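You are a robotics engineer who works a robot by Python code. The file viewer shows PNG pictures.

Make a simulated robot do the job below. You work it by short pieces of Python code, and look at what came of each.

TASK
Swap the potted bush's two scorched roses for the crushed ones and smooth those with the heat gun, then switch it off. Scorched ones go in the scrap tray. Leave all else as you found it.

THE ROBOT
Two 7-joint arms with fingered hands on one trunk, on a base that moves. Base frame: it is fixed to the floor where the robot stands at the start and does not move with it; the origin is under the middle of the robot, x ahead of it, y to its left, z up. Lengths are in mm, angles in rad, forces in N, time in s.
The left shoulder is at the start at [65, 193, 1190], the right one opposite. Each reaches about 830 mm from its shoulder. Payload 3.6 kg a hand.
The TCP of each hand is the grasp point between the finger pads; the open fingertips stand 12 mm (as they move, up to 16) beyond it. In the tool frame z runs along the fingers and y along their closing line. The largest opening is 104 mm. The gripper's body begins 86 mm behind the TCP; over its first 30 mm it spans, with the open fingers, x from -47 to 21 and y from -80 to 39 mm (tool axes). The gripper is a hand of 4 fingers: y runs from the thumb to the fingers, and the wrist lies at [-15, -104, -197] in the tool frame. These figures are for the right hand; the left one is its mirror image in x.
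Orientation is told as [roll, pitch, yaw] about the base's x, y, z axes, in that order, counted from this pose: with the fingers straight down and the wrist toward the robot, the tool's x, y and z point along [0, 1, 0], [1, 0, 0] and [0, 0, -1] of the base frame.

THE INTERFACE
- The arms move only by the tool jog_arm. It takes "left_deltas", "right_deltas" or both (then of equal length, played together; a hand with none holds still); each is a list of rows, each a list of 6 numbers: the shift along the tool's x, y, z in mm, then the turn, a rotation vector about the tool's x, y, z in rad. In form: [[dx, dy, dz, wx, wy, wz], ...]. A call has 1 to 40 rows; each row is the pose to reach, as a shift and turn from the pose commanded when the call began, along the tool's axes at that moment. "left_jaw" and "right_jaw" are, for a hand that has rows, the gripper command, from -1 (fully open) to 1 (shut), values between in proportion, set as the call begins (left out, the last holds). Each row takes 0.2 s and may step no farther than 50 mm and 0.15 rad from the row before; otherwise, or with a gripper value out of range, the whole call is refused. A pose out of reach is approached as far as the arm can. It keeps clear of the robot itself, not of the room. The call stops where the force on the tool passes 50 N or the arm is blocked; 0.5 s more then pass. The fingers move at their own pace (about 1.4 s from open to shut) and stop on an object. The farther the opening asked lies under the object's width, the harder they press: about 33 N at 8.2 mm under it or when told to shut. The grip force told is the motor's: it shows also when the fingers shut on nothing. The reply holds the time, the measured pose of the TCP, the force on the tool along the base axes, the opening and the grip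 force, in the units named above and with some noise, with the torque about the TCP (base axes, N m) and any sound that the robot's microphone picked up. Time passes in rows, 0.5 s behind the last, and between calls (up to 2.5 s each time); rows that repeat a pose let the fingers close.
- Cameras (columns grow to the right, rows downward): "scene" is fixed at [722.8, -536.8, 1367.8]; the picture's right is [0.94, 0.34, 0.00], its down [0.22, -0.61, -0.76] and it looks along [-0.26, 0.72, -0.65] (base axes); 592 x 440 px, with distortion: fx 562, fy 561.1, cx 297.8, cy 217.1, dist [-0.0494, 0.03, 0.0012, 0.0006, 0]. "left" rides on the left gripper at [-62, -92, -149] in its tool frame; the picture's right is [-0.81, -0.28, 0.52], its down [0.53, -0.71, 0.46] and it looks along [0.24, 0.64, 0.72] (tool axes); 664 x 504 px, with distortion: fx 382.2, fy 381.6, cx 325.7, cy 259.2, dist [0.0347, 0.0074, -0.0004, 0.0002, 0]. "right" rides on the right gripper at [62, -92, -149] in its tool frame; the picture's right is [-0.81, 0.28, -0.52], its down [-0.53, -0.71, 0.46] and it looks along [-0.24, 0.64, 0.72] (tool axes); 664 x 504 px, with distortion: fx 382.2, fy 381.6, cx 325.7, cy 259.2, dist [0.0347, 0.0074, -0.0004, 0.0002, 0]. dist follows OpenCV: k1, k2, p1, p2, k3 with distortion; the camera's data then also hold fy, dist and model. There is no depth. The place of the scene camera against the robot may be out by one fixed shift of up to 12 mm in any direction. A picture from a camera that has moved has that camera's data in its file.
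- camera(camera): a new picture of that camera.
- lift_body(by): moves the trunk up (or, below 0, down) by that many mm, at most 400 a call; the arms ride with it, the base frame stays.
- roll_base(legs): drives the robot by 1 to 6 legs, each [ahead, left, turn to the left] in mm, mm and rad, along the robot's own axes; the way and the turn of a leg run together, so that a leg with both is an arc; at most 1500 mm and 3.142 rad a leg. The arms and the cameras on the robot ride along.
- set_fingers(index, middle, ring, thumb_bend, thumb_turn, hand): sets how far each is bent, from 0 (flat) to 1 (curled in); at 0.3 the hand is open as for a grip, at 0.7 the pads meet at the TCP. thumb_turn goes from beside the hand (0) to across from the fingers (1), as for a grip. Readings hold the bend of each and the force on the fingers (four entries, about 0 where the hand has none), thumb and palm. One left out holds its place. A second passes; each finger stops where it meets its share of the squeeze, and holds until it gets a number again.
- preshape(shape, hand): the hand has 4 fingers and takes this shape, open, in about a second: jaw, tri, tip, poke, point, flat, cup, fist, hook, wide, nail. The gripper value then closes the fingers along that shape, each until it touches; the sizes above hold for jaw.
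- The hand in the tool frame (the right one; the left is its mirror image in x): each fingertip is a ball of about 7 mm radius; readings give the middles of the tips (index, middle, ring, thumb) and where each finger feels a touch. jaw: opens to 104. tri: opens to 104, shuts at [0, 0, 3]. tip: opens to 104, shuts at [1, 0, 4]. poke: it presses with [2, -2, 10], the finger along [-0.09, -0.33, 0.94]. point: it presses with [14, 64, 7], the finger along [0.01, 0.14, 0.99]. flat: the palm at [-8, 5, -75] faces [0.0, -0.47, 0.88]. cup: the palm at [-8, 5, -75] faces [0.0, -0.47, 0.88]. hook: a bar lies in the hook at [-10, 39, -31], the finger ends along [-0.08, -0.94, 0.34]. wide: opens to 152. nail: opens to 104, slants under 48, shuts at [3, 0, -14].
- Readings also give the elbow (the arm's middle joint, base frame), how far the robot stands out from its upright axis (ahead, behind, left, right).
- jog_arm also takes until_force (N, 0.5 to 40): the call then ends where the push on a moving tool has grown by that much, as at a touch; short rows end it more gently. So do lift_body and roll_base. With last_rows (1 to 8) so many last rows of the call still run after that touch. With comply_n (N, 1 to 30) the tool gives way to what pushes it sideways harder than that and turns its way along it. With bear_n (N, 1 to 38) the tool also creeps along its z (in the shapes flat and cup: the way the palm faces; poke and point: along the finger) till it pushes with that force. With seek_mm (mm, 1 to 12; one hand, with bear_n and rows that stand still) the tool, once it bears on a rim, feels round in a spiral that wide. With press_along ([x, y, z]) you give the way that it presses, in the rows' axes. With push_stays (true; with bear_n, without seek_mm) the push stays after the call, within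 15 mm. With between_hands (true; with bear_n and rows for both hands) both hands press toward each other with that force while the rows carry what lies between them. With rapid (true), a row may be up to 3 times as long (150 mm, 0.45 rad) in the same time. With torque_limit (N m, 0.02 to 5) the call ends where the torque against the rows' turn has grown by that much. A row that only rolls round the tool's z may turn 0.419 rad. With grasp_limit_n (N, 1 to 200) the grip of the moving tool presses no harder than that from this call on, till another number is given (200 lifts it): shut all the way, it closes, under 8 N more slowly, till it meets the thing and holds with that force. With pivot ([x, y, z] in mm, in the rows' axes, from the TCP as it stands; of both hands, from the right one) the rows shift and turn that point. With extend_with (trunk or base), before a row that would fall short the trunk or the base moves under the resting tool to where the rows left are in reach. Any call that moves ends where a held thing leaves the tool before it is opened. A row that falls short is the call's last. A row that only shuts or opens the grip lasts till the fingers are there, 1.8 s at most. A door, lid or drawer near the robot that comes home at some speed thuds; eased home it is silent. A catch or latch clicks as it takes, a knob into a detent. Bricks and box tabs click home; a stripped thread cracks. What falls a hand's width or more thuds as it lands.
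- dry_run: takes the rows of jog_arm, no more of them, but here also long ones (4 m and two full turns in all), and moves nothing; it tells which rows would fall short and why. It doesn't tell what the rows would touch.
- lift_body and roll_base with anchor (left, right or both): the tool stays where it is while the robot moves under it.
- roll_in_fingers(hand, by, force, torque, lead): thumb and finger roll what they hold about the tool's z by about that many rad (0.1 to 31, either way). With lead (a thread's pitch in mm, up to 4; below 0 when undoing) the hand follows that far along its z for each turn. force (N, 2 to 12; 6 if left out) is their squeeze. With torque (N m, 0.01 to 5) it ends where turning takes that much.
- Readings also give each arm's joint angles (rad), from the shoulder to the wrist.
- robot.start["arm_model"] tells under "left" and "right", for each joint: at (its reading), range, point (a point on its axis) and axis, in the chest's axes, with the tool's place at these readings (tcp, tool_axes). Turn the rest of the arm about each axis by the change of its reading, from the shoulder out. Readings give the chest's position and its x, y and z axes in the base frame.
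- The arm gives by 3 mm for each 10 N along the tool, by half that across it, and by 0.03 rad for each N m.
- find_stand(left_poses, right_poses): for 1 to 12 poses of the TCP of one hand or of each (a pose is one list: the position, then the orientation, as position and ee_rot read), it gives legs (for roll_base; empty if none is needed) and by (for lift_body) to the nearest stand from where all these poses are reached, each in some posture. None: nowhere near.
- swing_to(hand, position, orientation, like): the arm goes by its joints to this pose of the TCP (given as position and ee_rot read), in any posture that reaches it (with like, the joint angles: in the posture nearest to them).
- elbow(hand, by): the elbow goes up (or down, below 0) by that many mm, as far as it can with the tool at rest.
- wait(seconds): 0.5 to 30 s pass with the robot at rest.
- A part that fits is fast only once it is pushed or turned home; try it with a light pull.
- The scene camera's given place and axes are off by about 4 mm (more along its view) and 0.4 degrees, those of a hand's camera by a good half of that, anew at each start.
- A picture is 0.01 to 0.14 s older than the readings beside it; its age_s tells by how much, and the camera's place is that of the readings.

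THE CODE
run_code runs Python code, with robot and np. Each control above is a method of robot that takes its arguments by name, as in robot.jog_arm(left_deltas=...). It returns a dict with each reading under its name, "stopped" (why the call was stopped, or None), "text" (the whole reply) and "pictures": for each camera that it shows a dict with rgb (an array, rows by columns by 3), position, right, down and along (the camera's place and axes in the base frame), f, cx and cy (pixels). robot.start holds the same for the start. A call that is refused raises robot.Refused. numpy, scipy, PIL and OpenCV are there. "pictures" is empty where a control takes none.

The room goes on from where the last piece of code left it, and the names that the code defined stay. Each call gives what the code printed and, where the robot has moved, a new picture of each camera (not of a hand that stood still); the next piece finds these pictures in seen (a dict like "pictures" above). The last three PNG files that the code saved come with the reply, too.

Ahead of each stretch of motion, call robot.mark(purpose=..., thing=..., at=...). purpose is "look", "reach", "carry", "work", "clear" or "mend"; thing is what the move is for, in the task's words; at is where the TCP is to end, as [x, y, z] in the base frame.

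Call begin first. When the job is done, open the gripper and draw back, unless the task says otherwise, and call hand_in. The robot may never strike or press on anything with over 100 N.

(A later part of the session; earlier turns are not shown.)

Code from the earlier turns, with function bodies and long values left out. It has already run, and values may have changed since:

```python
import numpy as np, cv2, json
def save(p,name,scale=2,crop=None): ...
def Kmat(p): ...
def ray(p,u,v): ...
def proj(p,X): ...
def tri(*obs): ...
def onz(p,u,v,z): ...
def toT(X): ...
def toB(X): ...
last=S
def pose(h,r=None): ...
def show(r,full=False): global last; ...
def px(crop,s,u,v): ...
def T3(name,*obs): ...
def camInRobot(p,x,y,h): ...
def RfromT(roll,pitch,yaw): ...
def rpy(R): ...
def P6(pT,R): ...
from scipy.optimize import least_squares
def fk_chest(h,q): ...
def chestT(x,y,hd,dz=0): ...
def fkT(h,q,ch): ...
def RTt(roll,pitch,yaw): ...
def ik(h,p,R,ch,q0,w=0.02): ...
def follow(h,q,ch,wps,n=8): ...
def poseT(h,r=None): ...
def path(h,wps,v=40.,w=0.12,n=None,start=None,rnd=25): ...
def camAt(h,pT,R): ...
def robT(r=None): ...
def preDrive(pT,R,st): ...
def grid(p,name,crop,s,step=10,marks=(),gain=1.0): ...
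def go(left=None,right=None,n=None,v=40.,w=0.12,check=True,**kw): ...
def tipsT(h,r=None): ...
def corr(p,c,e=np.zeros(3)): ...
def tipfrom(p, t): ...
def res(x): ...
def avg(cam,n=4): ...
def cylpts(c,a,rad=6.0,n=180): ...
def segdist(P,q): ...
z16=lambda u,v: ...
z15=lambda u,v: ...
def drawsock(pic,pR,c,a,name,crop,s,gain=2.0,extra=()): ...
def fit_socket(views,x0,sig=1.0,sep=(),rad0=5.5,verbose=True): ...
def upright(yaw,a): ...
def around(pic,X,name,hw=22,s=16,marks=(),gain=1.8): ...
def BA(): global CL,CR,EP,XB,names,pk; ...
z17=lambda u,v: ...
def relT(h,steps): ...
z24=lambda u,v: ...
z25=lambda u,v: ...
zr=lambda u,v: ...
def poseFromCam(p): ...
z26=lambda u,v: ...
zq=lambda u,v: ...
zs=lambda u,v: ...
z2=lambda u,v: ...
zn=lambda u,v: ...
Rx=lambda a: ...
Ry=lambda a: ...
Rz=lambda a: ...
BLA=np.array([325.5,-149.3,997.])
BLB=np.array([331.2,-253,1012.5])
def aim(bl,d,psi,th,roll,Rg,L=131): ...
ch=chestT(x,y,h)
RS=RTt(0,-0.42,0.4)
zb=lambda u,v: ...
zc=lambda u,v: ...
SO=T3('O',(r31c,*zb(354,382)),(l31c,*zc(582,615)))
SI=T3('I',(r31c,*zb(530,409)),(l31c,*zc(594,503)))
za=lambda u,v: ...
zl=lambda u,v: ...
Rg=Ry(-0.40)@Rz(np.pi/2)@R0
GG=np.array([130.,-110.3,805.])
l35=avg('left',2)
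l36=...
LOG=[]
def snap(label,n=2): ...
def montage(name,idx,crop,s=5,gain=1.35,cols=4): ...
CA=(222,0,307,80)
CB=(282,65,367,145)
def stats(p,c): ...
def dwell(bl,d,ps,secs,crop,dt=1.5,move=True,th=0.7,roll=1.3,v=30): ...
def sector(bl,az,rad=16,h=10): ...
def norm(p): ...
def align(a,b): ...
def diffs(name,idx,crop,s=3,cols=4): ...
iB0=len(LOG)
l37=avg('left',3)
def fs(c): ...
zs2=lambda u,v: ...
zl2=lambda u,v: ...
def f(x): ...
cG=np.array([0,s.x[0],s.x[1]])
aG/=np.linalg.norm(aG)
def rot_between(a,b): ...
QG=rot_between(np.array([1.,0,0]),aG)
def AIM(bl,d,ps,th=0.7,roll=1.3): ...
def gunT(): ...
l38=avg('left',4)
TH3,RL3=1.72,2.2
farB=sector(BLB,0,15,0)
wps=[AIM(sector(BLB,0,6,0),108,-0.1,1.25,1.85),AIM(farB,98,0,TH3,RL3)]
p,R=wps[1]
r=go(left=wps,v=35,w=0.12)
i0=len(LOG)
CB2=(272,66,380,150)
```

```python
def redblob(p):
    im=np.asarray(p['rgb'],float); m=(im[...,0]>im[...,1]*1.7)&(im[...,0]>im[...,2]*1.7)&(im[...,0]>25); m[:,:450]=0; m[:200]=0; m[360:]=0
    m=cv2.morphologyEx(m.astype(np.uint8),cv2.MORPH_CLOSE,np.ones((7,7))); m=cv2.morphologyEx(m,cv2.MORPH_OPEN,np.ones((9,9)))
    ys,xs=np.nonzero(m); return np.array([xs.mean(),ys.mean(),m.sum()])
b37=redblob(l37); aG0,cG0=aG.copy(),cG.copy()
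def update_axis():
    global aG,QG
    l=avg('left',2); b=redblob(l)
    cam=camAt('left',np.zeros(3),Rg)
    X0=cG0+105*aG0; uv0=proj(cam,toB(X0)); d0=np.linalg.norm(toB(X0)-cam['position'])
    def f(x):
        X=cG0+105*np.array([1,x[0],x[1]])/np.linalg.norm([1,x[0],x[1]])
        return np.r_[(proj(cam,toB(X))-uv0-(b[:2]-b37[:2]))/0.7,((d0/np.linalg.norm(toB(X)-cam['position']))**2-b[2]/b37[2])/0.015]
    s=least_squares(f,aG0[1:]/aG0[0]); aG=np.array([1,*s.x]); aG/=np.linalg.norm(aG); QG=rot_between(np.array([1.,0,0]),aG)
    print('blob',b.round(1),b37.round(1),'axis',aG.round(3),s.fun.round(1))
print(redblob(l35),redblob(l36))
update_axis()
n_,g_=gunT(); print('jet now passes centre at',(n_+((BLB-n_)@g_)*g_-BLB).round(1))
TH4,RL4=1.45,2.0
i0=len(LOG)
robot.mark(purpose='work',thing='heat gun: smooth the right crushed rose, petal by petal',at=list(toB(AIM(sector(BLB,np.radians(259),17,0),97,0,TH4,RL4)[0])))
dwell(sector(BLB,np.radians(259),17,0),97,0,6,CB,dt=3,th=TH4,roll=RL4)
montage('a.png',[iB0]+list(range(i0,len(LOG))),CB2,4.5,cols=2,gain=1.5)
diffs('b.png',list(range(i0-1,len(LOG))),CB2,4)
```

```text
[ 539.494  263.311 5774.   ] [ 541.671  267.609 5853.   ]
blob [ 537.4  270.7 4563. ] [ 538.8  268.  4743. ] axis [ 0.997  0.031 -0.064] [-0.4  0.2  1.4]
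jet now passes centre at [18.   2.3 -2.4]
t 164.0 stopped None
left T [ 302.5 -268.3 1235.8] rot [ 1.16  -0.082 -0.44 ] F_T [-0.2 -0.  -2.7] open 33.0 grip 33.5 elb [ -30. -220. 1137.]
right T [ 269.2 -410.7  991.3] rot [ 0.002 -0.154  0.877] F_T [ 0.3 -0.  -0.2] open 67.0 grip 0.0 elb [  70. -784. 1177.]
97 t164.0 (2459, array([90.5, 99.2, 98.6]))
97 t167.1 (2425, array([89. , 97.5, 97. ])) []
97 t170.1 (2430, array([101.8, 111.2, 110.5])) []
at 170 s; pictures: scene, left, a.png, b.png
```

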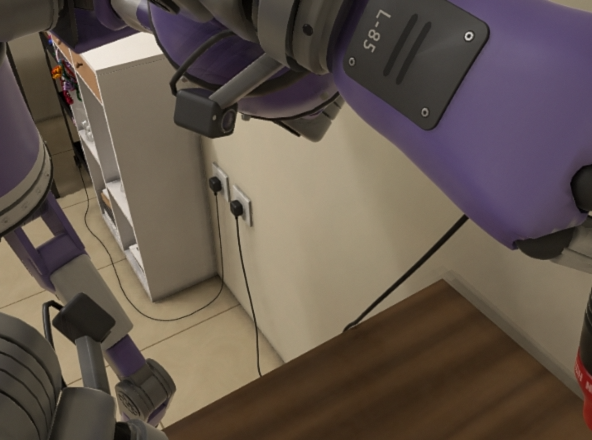

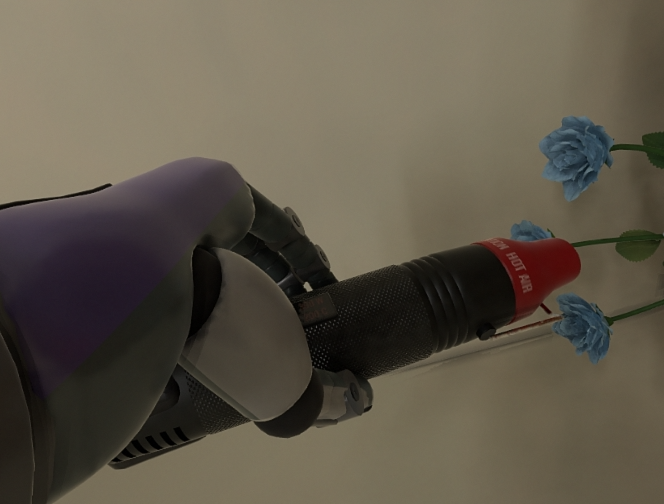

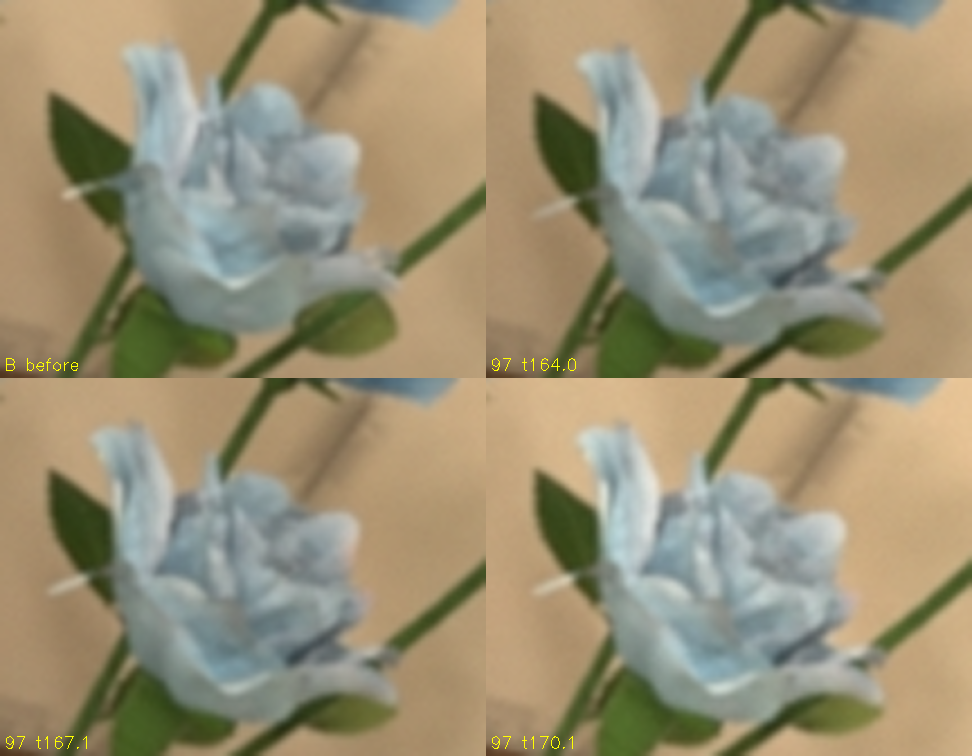

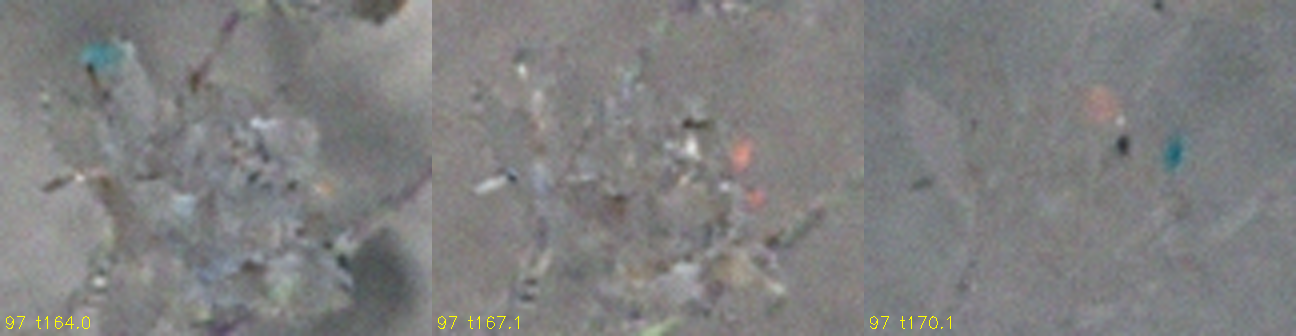

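```python
update_axis()
farA=sector(BLA,0,14,0)
robot.mark(purpose='work',thing='heat gun: smooth the far side of the left crushed rose',at=list(toB(AIM(farA,98,0,TH3,RL3)[0])))
iA=len(LOG)
dwell(farA,98,0,9,CA,dt=3,th=TH3,roll=RL3)
update_axis(); n_,g_=gunT(); print('jet passes centre at',(n_+((BLA-n_)@g_)*g_-BLA).round(1))
CA2=(218,0,312,76)
montage('a.png',[0]+list(range(iA,len(LOG))),CA2,5,cols=3,gain=1.5)
diffs('b.png',list(range(iA,len(LOG))),CA2,5)
```

```text
blob [ 535.9  269.  4218. ] [ 538.8  268.  4743. ] axis [ 0.997  0.045 -0.069] [-1.4  0.7  5.6]
t 172.0 stopped None
left T [ 377.2 -151.1 1220.3] rot [ 1.012  0.17  -0.635] F_T [ 0.1 -0.2 -2.4] open 33.3 grip 32.9 elb [ -32. -204. 1202.]
right T [ 269.3 -410.7  991.2] rot [ 0.002 -0.154  0.877] F_T [-0.1  0.3 -0.1] open 67.0 grip 0.1 elb [  70. -784. 1177.]
98 t172.0 (1812, array([91.3, 99.5, 97.7]))
98 t175.1 (1816, array([ 95.6, 104.1, 102.2])) []
98 t178.1 (1785, array([ 94.2, 102.6, 100.6])) []
98 t181.1 (1761, array([ 95.9, 104.4, 102.5])) []
blob [ 536.1  273.7 4244. ] [ 538.8  268.  4743. ] axis [ 0.995  0.032 -0.09 ] [-1.2  0.5  4.6]
jet passes centre at [14.1  4.9 -2. ]
at 181 s; pictures: scene, left, a.png, b.png
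```

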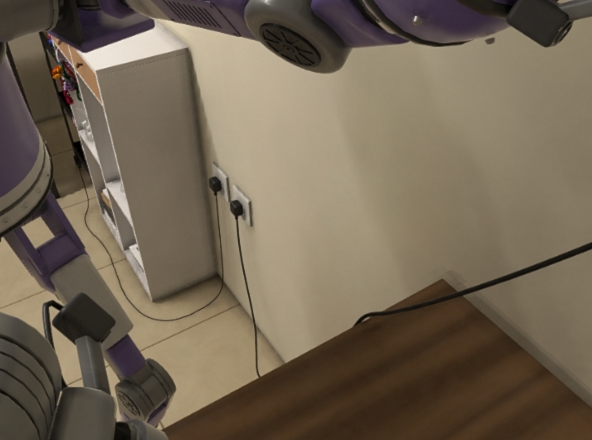

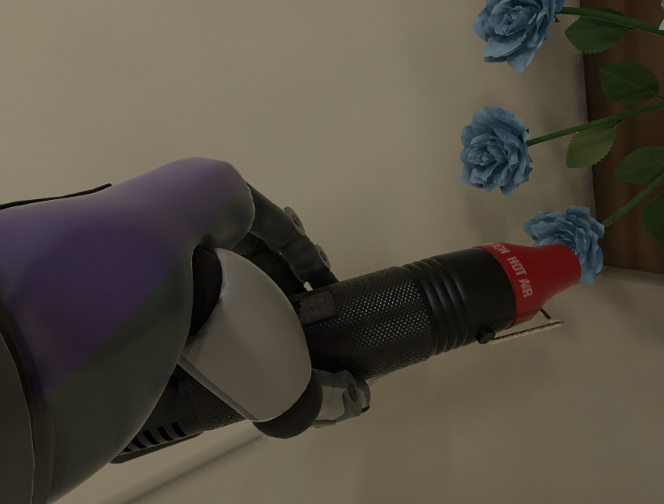

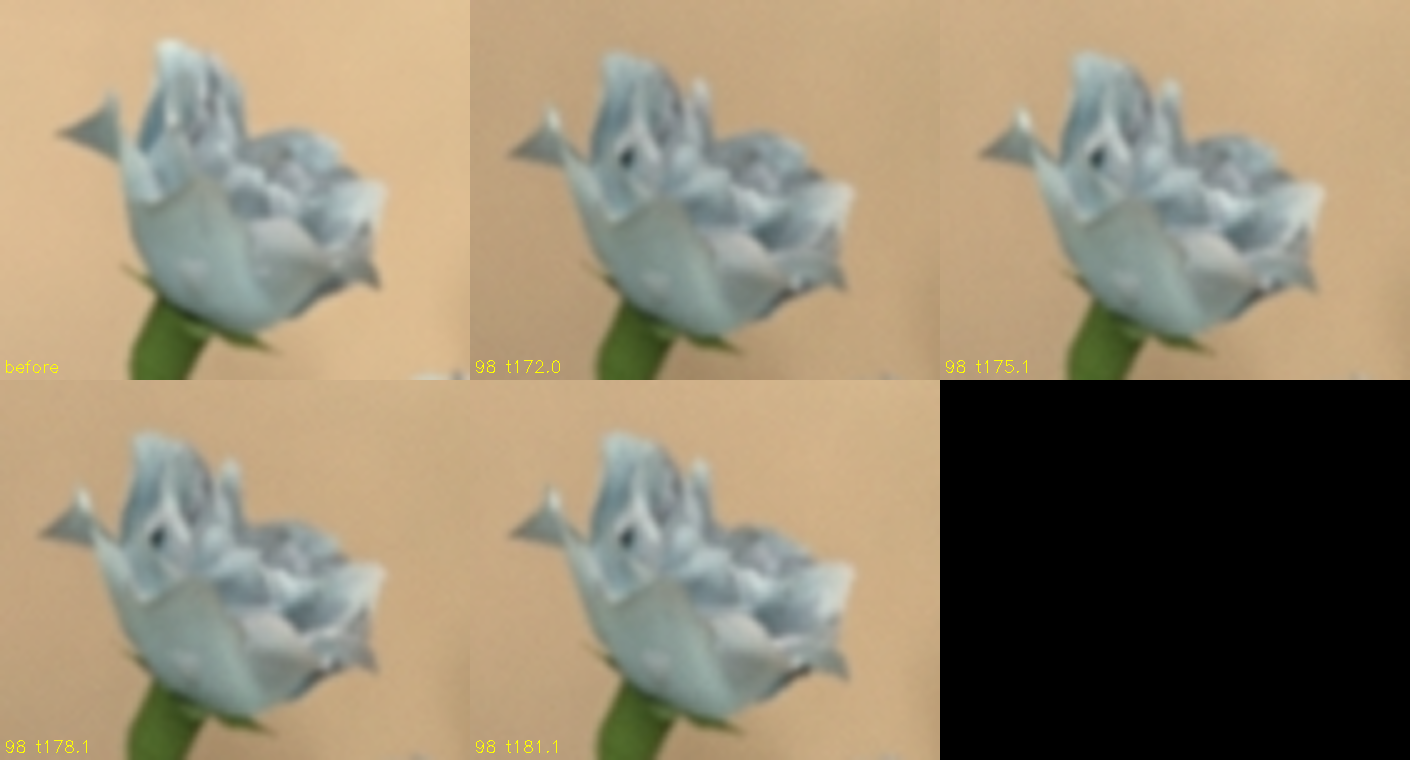

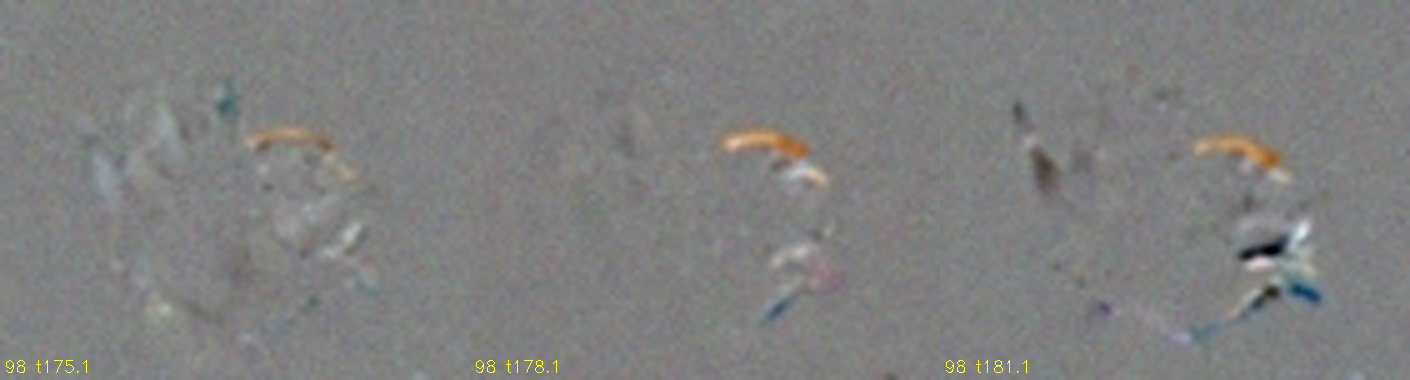

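```python
i0=len(LOG)
dwell(farA+[0,-2,0],98,0,9,CA,dt=3,th=TH3,roll=RL3)
update_axis(); n_,g_=gunT(); print('jet passes centre at',(n_+((BLA-n_)@g_)*g_-BLA).round(1))
montage('a.png',[0]+list(range(i0,len(LOG))),CA2,5,cols=3,gain=1.5)
diffs('b.png',list(range(i0-1,len(LOG))),CA2,4)
```

```text
t 181.7 stopped None
left T [ 376.8 -150.7 1219.9] rot [ 0.997  0.152 -0.632] F_T [-0.3 -0.9 -2.5] open 33.3 grip 32.4 elb [ -31. -204. 1203.]
right T [ 269.3 -410.7  991.2] rot [ 0.002 -0.154  0.877] F_T [-0.   0.2  1.1] open 67.0 grip 0.1 elb [  73. -786. 1176.]
98 t181.7 (1767, array([ 99.3, 108.1, 106.1]))
98 t184.9 (1782, array([ 95.1, 103.6, 101.7])) []
98 t187.9 (1775, array([ 99.1, 108. , 106. ])) []
98 t190.9 (1775, array([ 92.8, 101.1,  99.4])) []
blob [ 535.8  274.5 4258. ] [ 538.8  268.  4743. ] axis [ 0.995  0.032 -0.094] [-1.1  0.5  4.3]
jet passes centre at [15.5  1.  -2.2]
at 191 s; pictures: scene, a.png, b.png
```

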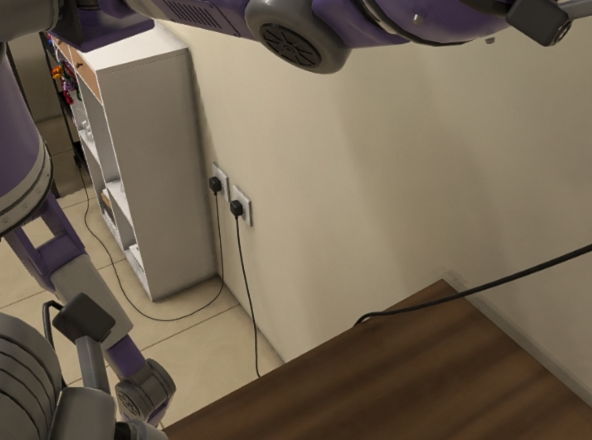

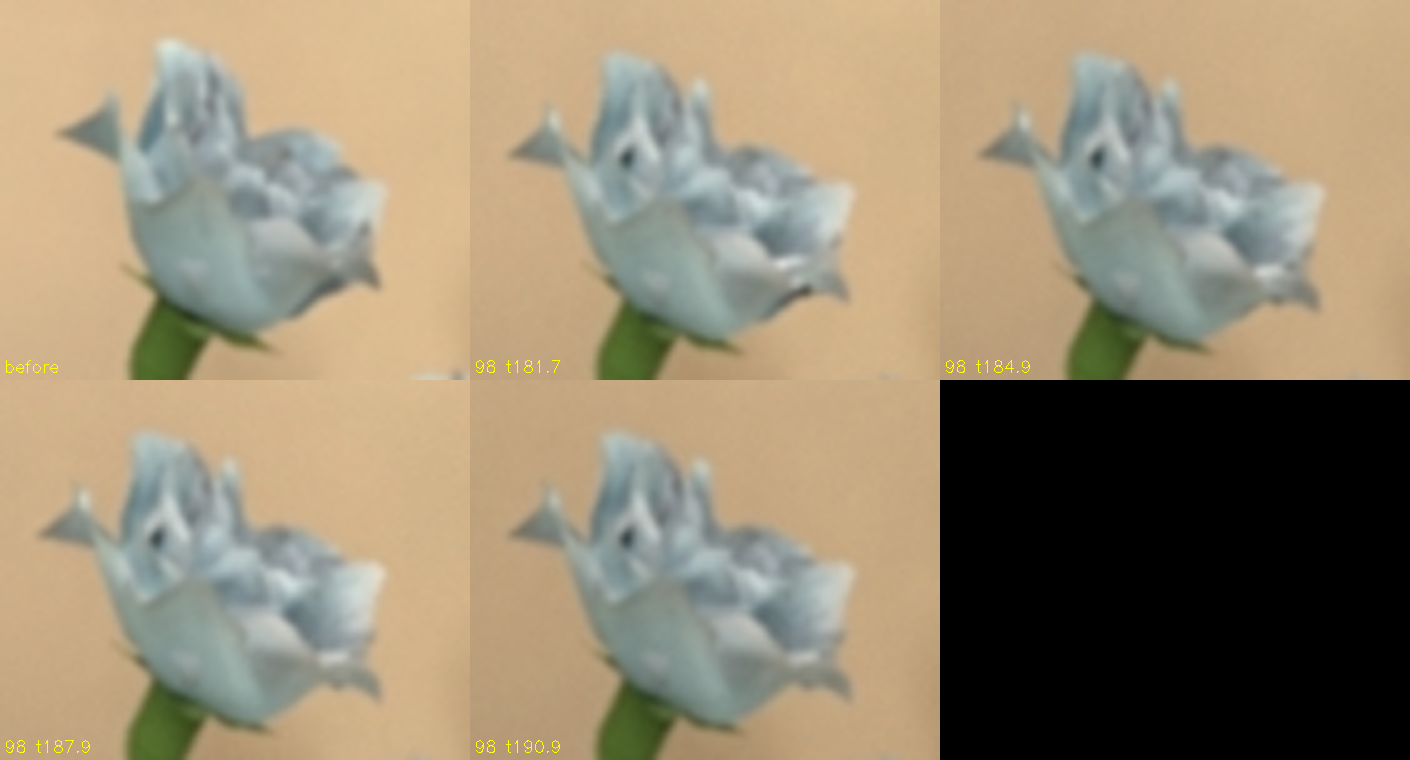

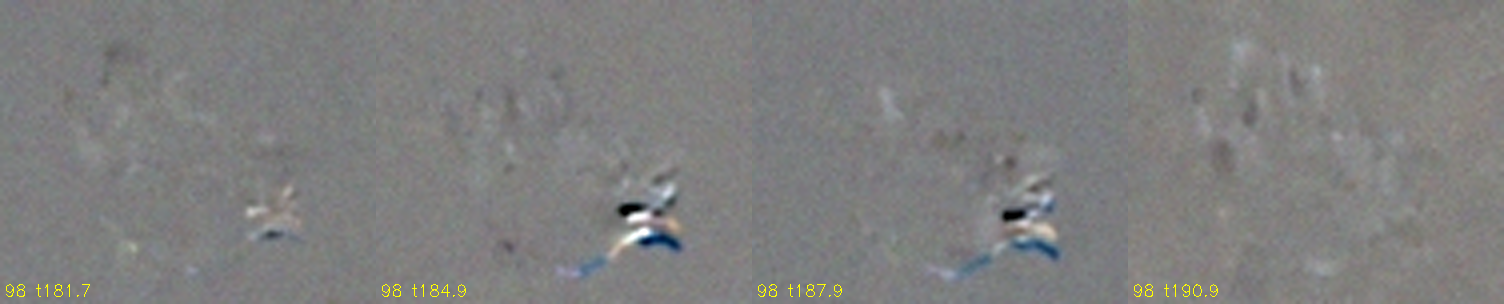

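```python
wps=[AIM(sector(BLA,0,5,0),105,-0.05,1.25,1.85),AIM(BLA,100,-0.05,0.8,1.45)]
follow('left',np.array(last['left_joint angles']),ch,[('m',*wps[0]),('front',*wps[1])])
robot.mark(purpose='work',thing='heat gun: smooth the near side of the left crushed rose',at=list(toB(wps[1][0])))
i0=len(LOG)
r=go(left=wps,v=35,w=0.12)
if r:
    snap('frontA t%.1f'%r['time_s']); update_axis(); n_,g_=gunT(); print('jet passes centre at',(n_+((BLA-n_)@g_)*g_-BLA).round(1))
    dwell(BLA,100,0,9,CA,dt=3,move=False)
    montage('a.png',[0]+list(range(i0,len(LOG))),CA2,5,cols=3,gain=1.5)
    diffs('b.png',list(range(i0-1,len(LOG))),CA2,4)
```

```text
m        err 0.0 0.00 q [ 1.57  0.37 -0.61  1.79 -0.08 -1.47 -0.37] elb [ -84. -142. 1079.] wr [  83. -269. 1278.] ymax -142
front    err 0.0 0.00 q [ 1.24  0.36 -0.63  2.09 -0.68 -1.63  0.13] elb [-131. -159.  995.] wr [  26. -310. 1185.] ymax -142
t 193.7 stopped None
left T [ 167.9 -138.5 1160.9] rot [ 0.958 -0.737  0.108] F_T [-0.7 -0.3 -3. ] open 33.1 grip 33.2 elb [-135. -152.  999.]
right T [ 269.3 -410.8  991.1] rot [ 0.002 -0.154  0.877] F_T [ 0.6 -0.1 -0.6] open 67.0 grip 0.1 elb [  71. -783. 1177.]
blob [ 535.4  276.  3986. ] [ 538.8  268.  4743. ] axis [ 0.994  0.032 -0.108] [-1.8  0.8  7.5]
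jet passes centre at [-0.7  2.7 -0.8]
100 t197.0 (1755, array([ 93.5, 102. , 100. ])) []
100 t200.0 (1701, array([88.9, 96.9, 94.9])) []
100 t203.0 (1723, array([89. , 97.1, 95.3])) []
at 203 s; pictures: scene, left, a.png, b.png
```

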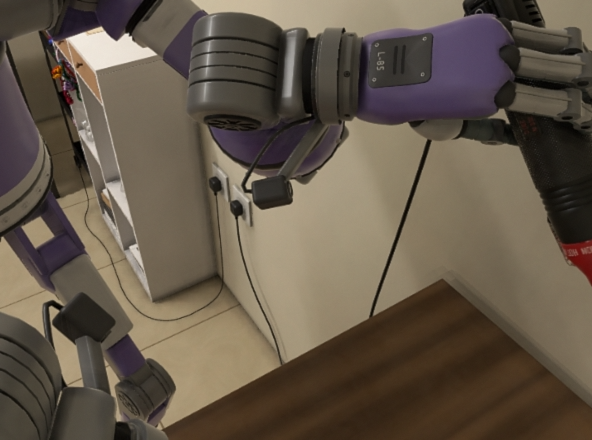

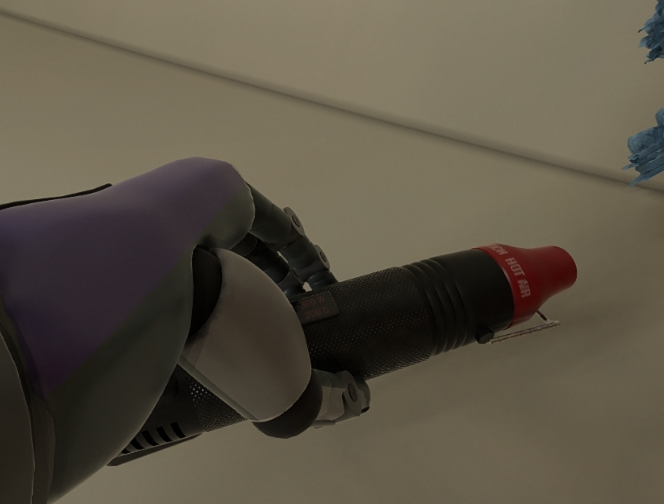

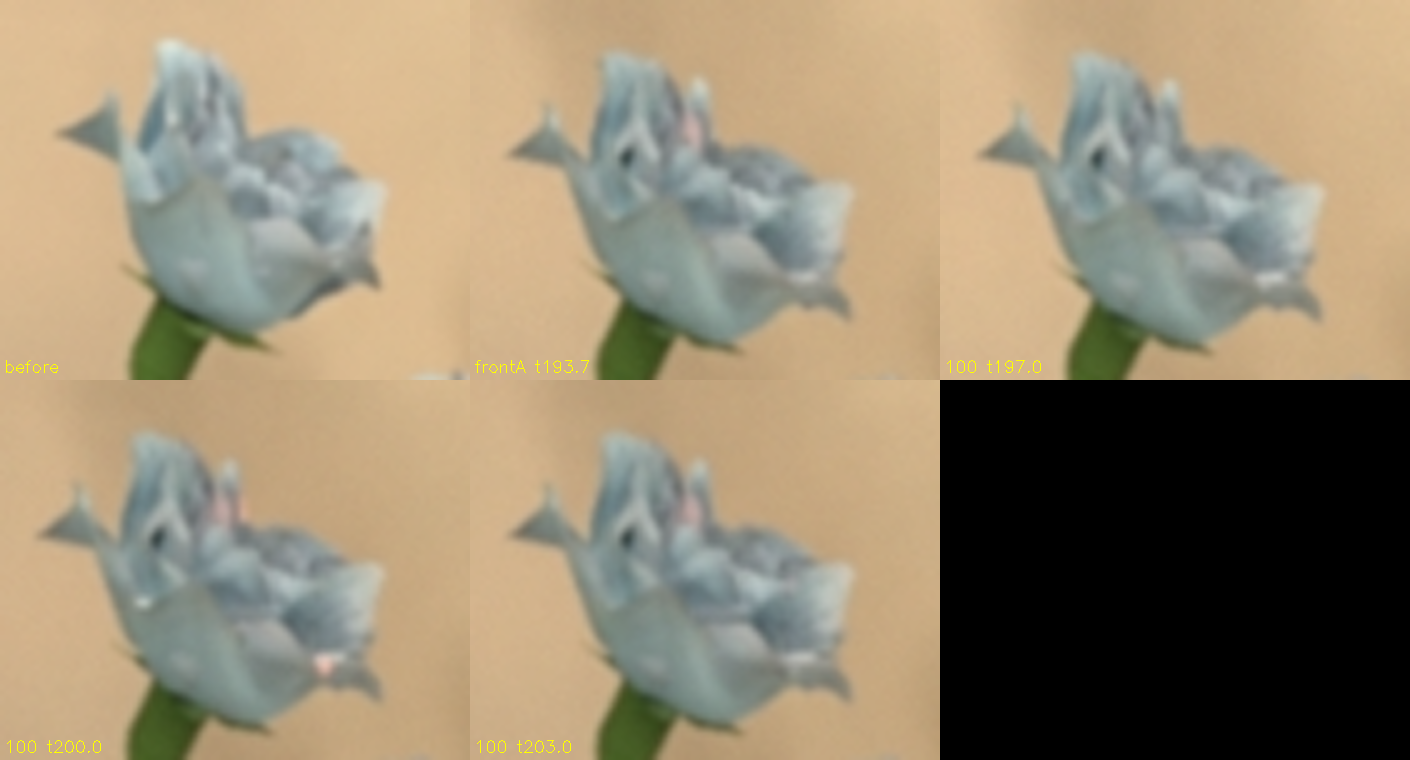

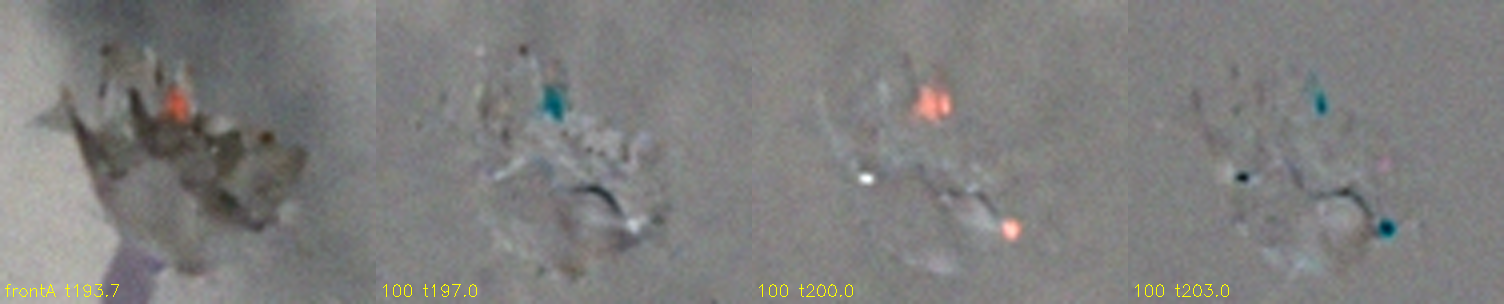

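```python
i0=len(LOG)
dwell(sector(BLA,np.radians(255),15,0),98,-0.02,9,CA,dt=3,th=0.8,roll=1.45)
update_axis(); n_,g_=gunT(); print('jet passes centre at',(n_+((BLA-n_)@g_)*g_-BLA).round(1))
montage('a.png',[0]+list(range(i0,len(LOG))),CA2,5,cols=3,gain=1.5)
diffs('b.png',list(range(i0-1,len(LOG))),CA2,4)
```

```text
t 203.8 stopped None
left T [ 165.1 -161.1 1161.5] rot [ 0.956 -0.726  0.14 ] F_T [ 0.1  0.1 -2.9] open 33.2 grip 32.5 elb [-121. -171. 1002.]
right T [ 269.2 -410.7  991.2] rot [ 0.002 -0.154  0.877] F_T [-0.2 -0.5  1.3] open 67.0 grip 0.1 elb [  71. -783. 1177.]
98 t203.8 (1777, array([89.9, 98.2, 96.3]))
98 t207.0 (1758, array([86.1, 94.2, 92.4])) []
98 t210.0 (1762, array([87.8, 96. , 94.2])) []
98 t213.0 (1762, array([89.2, 97.6, 95.8])) []
blob [ 535.1  275.8 3986. ] [ 538.8  268.  4743. ] axis [ 0.994  0.033 -0.108] [-1.8  0.8  7.4]
jet passes centre at [ -3.4 -15.5  -3.1]
at 213 s; pictures: scene, left, a.png, b.png
```

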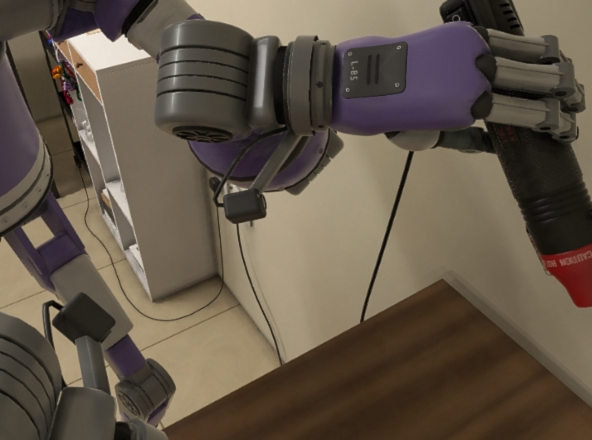

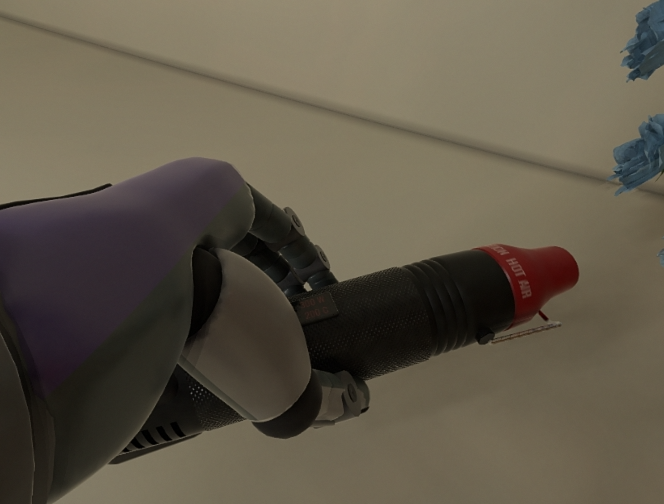

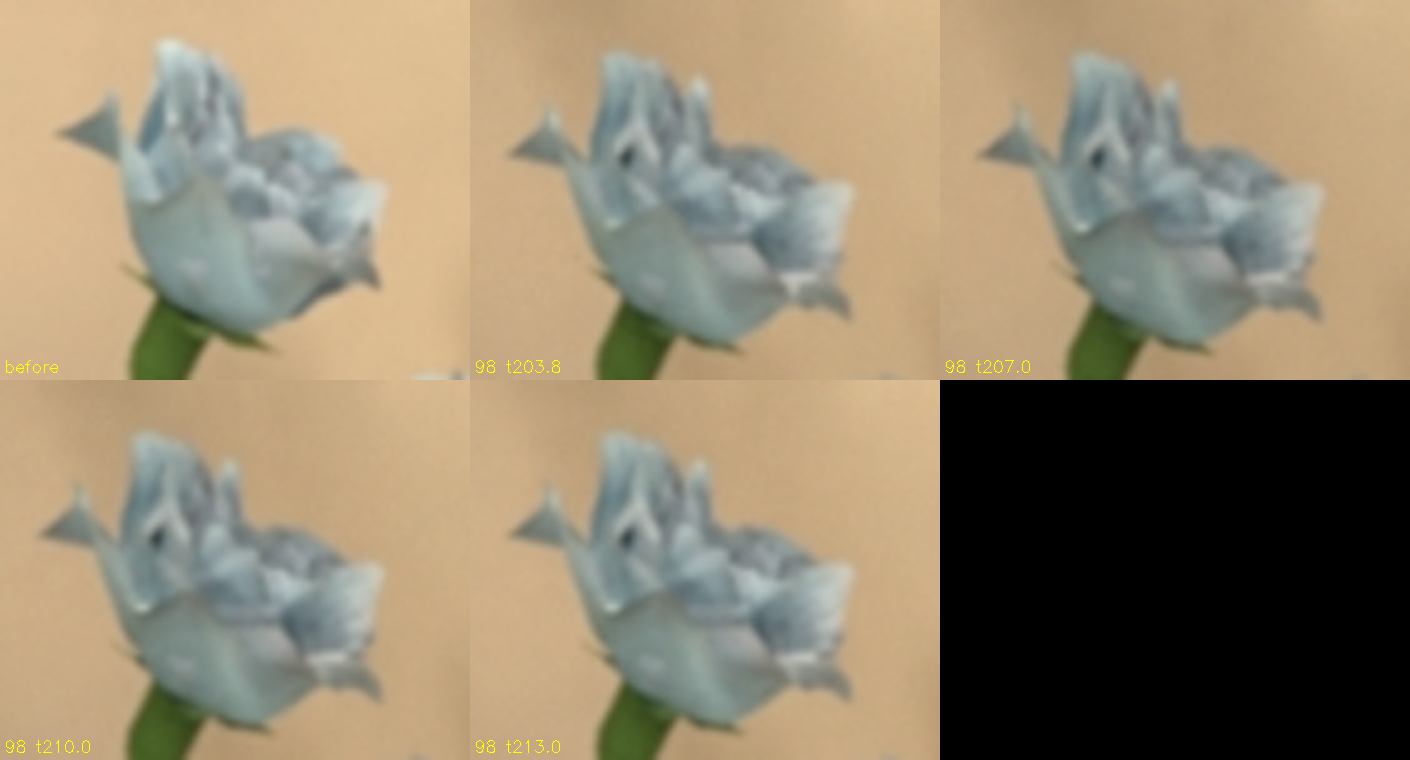

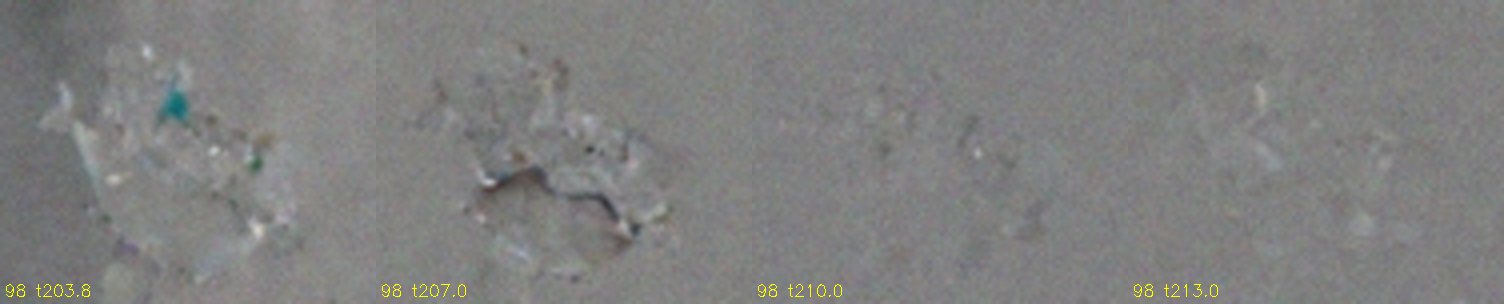

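```python
aG=np.array([0.992,0.025,-0.125]); aG/=np.linalg.norm(aG); QG=rot_between(np.array([1.,0,0]),aG)
Rp=QG.T@Rg
mid=(np.array([45,-115,1060.]),Rz(-0.03)@Ry(0.3)@Rx(0.7)@Rp)
wps=[mid,(np.array([75,-111,915.]),Rp),(np.array([115,-110,860.]),Rp)]
follow('left',np.array(last['left_joint angles']),ch,[('w',*w_) for w_ in wps]+[('down',[130,-110,803],Rp)])
robot.mark(purpose='carry',thing='heat gun back to its place on the table',at=list(toB([130,-110,804])))
r=go(left=wps,v=38,w=0.13)
if r:
    s40=avg('scene',4); l40=avg('left',3); r40=avg('right',4); g40=last
    grid(s40,'a.png',(340,220,592,440),5,20,gain=1.7)
    grid(l40,'b.png',(300,210,610,400),4,20,gain=2.2)
    grid(r40,'c.png',(200,0,480,180),5,20,gain=1.4)
```

```text
w        err 0.0 0.00 q [ 0.87  0.26 -0.39  2.38 -0.9  -1.93  0.7 ] elb [-203. -202.  921.] wr [ -52. -295. 1150.] ymax -172
w        err 0.0 0.00 q [ 0.63  0.02  0.05  2.21 -0.45 -1.68  1.2 ] elb [-247. -279.  888.] wr [ -39. -213. 1078.] ymax -212
w        err 0.0 0.00 q [ 0.64 -0.    0.03  1.98 -0.47 -1.48  1.31] elb [-245. -285.  888.] wr [   1. -212. 1023.] ymax -280
down     err 0.0 0.00 q [ 0.61 -0.01  0.02  1.8  -0.5  -1.3   1.41] elb [-252. -289.  886.] wr [  16. -212.  966.] ymax -286
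t 217.0 stopped None
left T [ 116.  -110.9  860.9] rot [-0.527 -0.002  1.548] F_T [-0.3 -0.4 -2.9] open 32.9 grip 32.8 elb [-257. -218.  896.]
right T [ 269.1 -410.7  991.4] rot [ 0.002 -0.154  0.877] F_T [ 0.2  0.9 -0.6] open 67.0 grip 0.0 elb [  71. -783. 1177.]
at 218 s; pictures: scene, left, a.png, b.png, c.png
```

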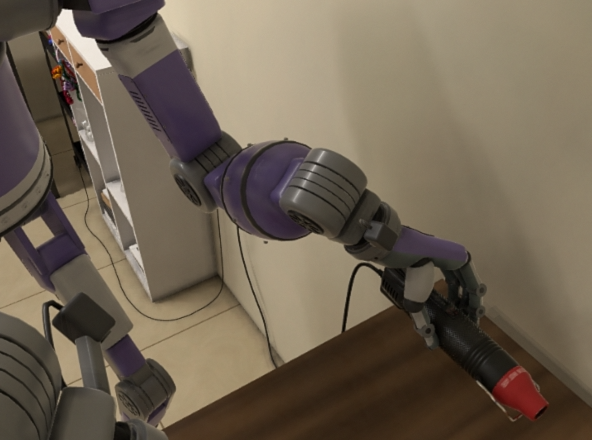

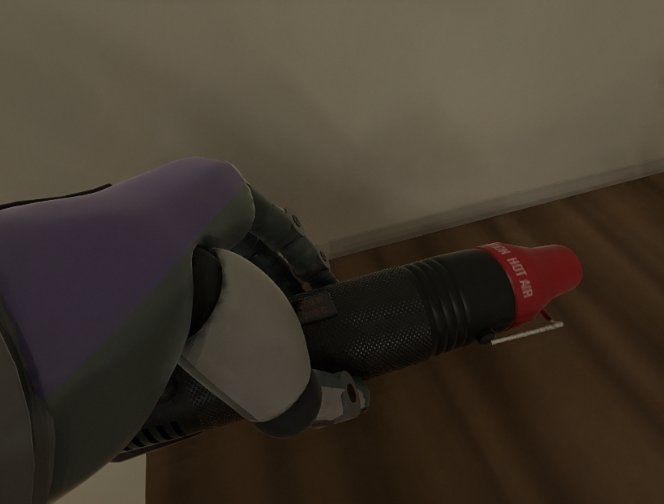

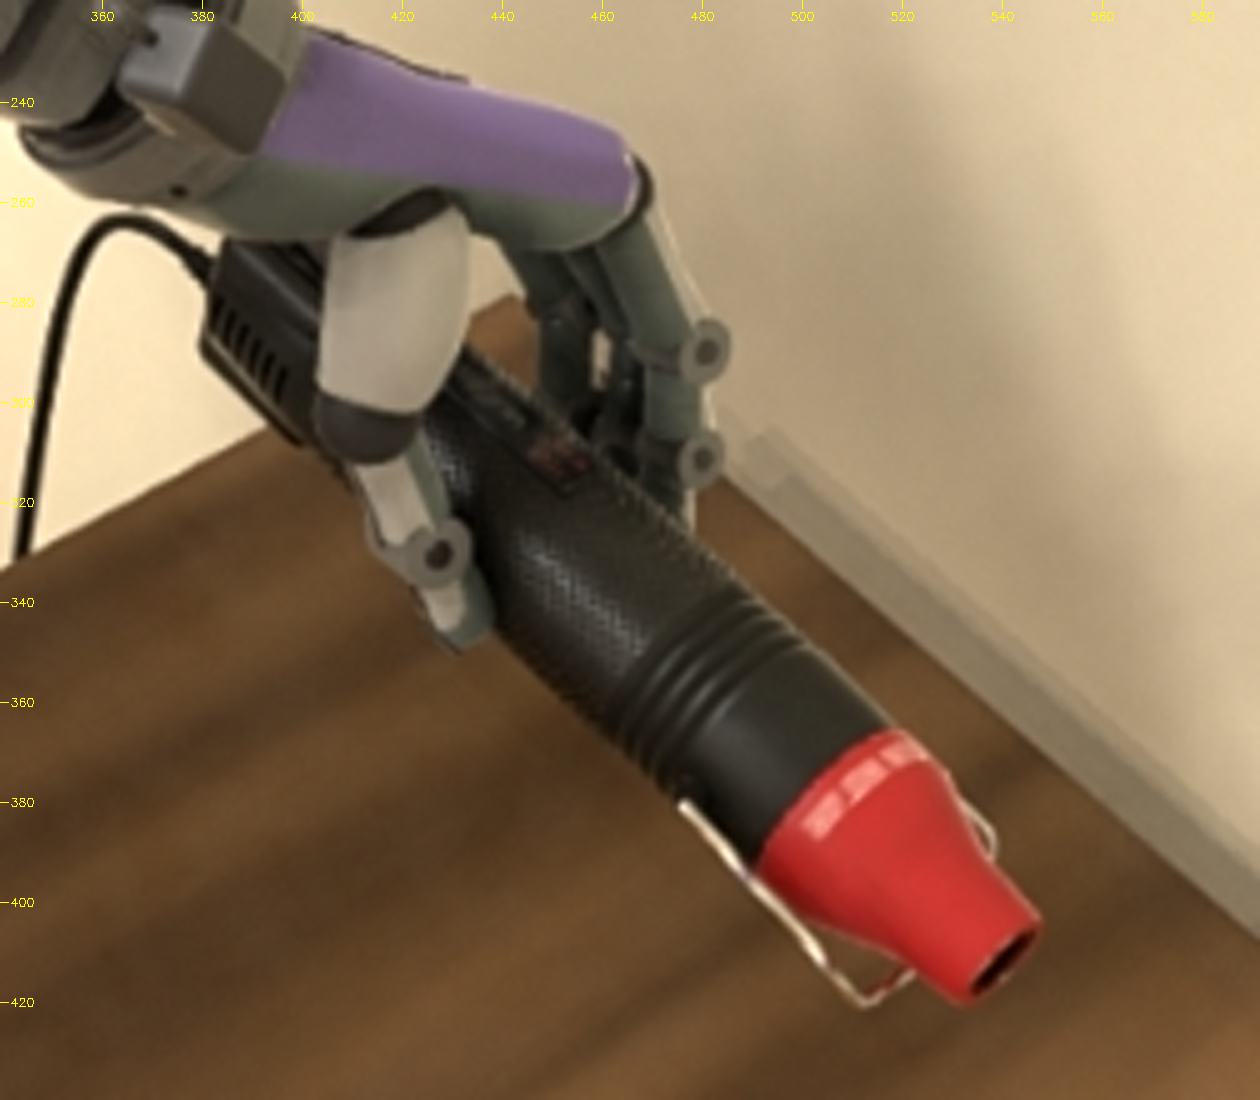

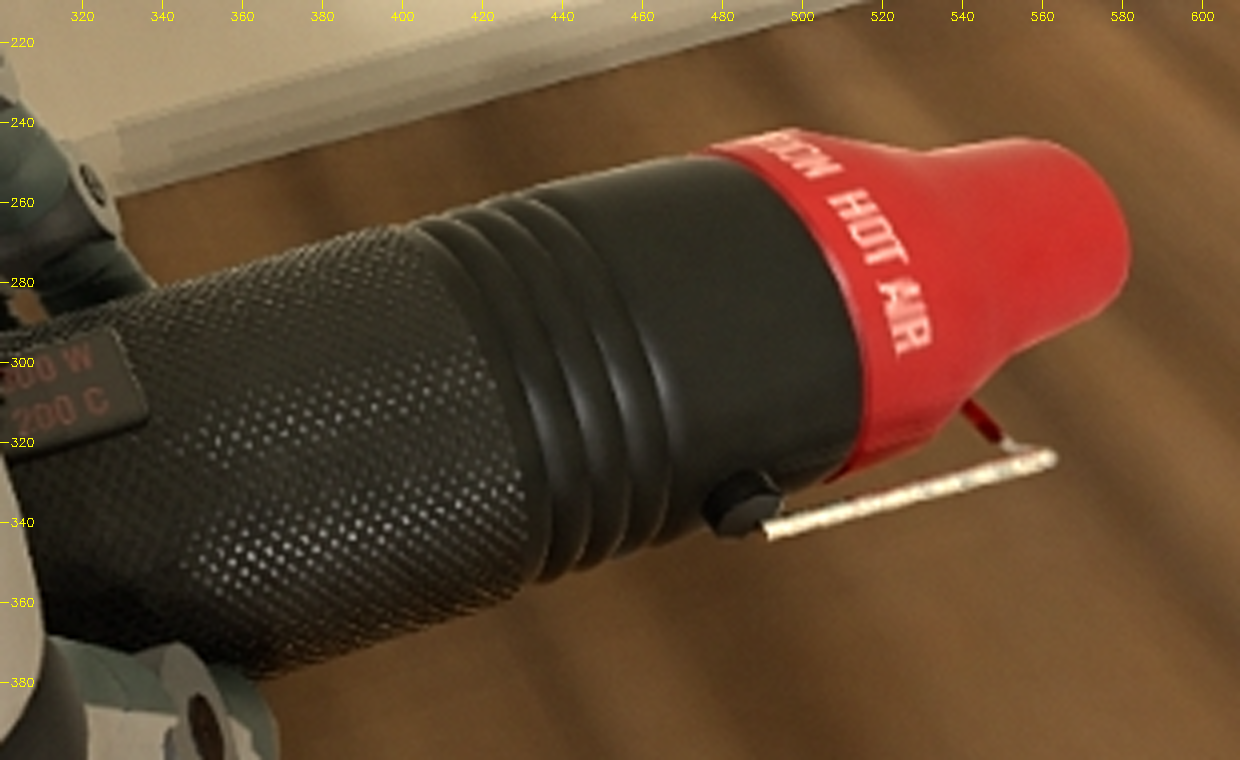

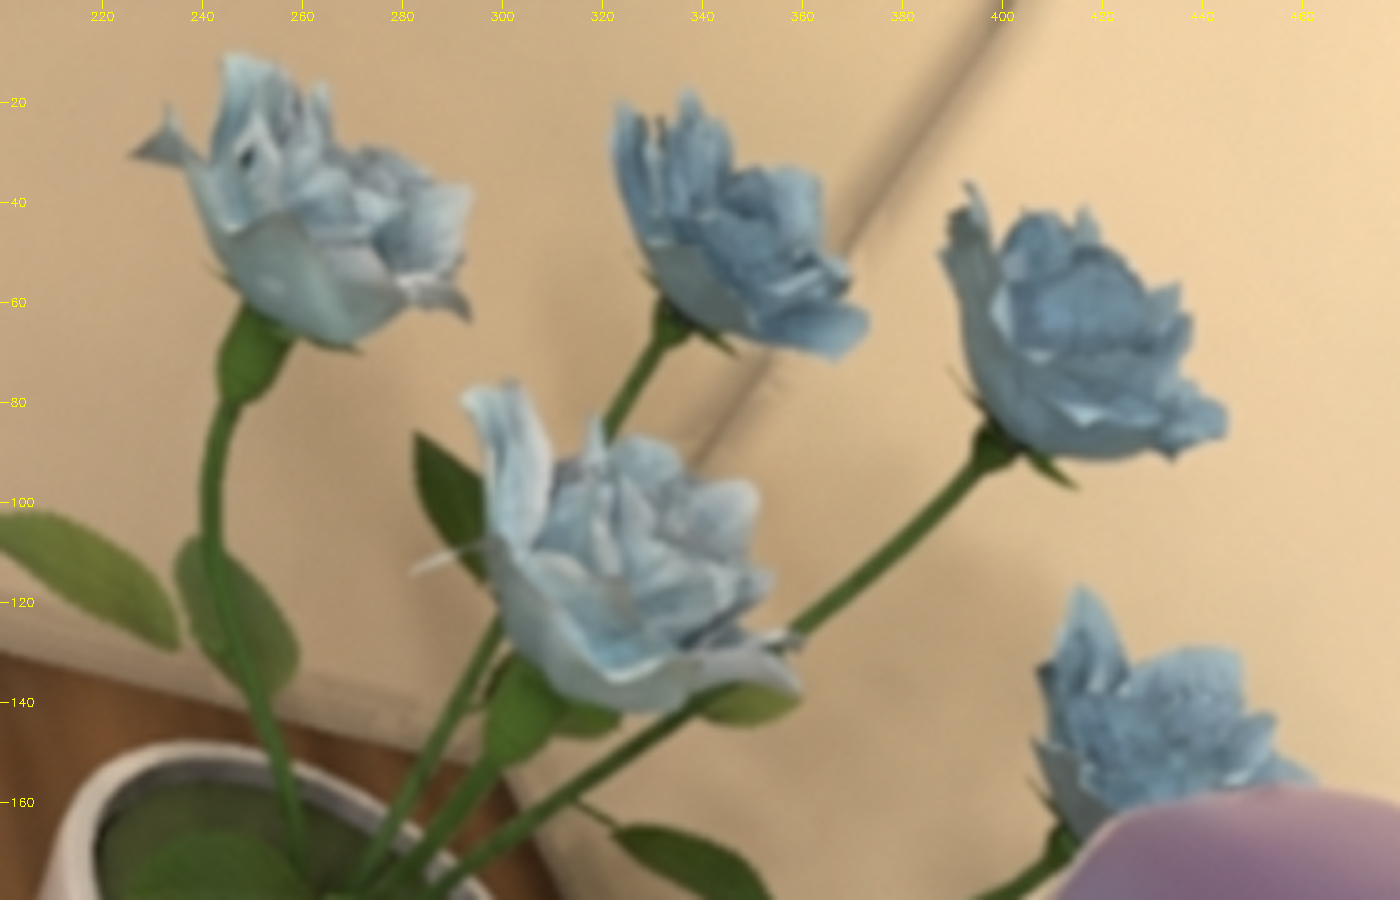

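```python
print(poseT('left')); print(poseT('right'))
print(Rp); print(Rg); print(RS); print(SO,SI); print(GG)
s=avg('scene',4); l=avg('left',4); r_=avg('right',4)
from PIL import Image
for n,p in (('s41',s),('l41',l),('r41',r_)):
    Image.fromarray(np.clip(p['rgb'],0,255).astype(np.uint8)).resize((p['rgb'].shape[1]*2,p['rgb'].shape[0]*2),Image.LANCZOS).save(n+'.png')
```

```text
(array([ 115.989, -110.895,  860.9  ]), array([[-0.864,  0.023,  0.503],
       [ 0.021,  1.   , -0.01 ],
       [-0.503,  0.002, -0.864]]))
(array([ 269.139, -410.661,  991.4  ]), array([[-0.769,  0.632,  0.097],
       [ 0.639,  0.76 ,  0.119],
       [ 0.002,  0.153, -0.988]]))
[[-0.865  0.025  0.501]
 [ 0.022  1.    -0.011]
 [-0.501  0.002 -0.865]]
[[-0.921  0.     0.389]
 [ 0.     1.     0.   ]
 [-0.389  0.    -0.921]]
[[-0.389  0.841  0.376]
 [ 0.921  0.356  0.159]
 [ 0.     0.408 -0.913]]
[  36.14  -110.081  828.953] [  48.358 -109.922  831.03 ]
[ 130.  -110.3  805. ]
at 218 s; pictures: s41.png, l41.png, r41.png
```

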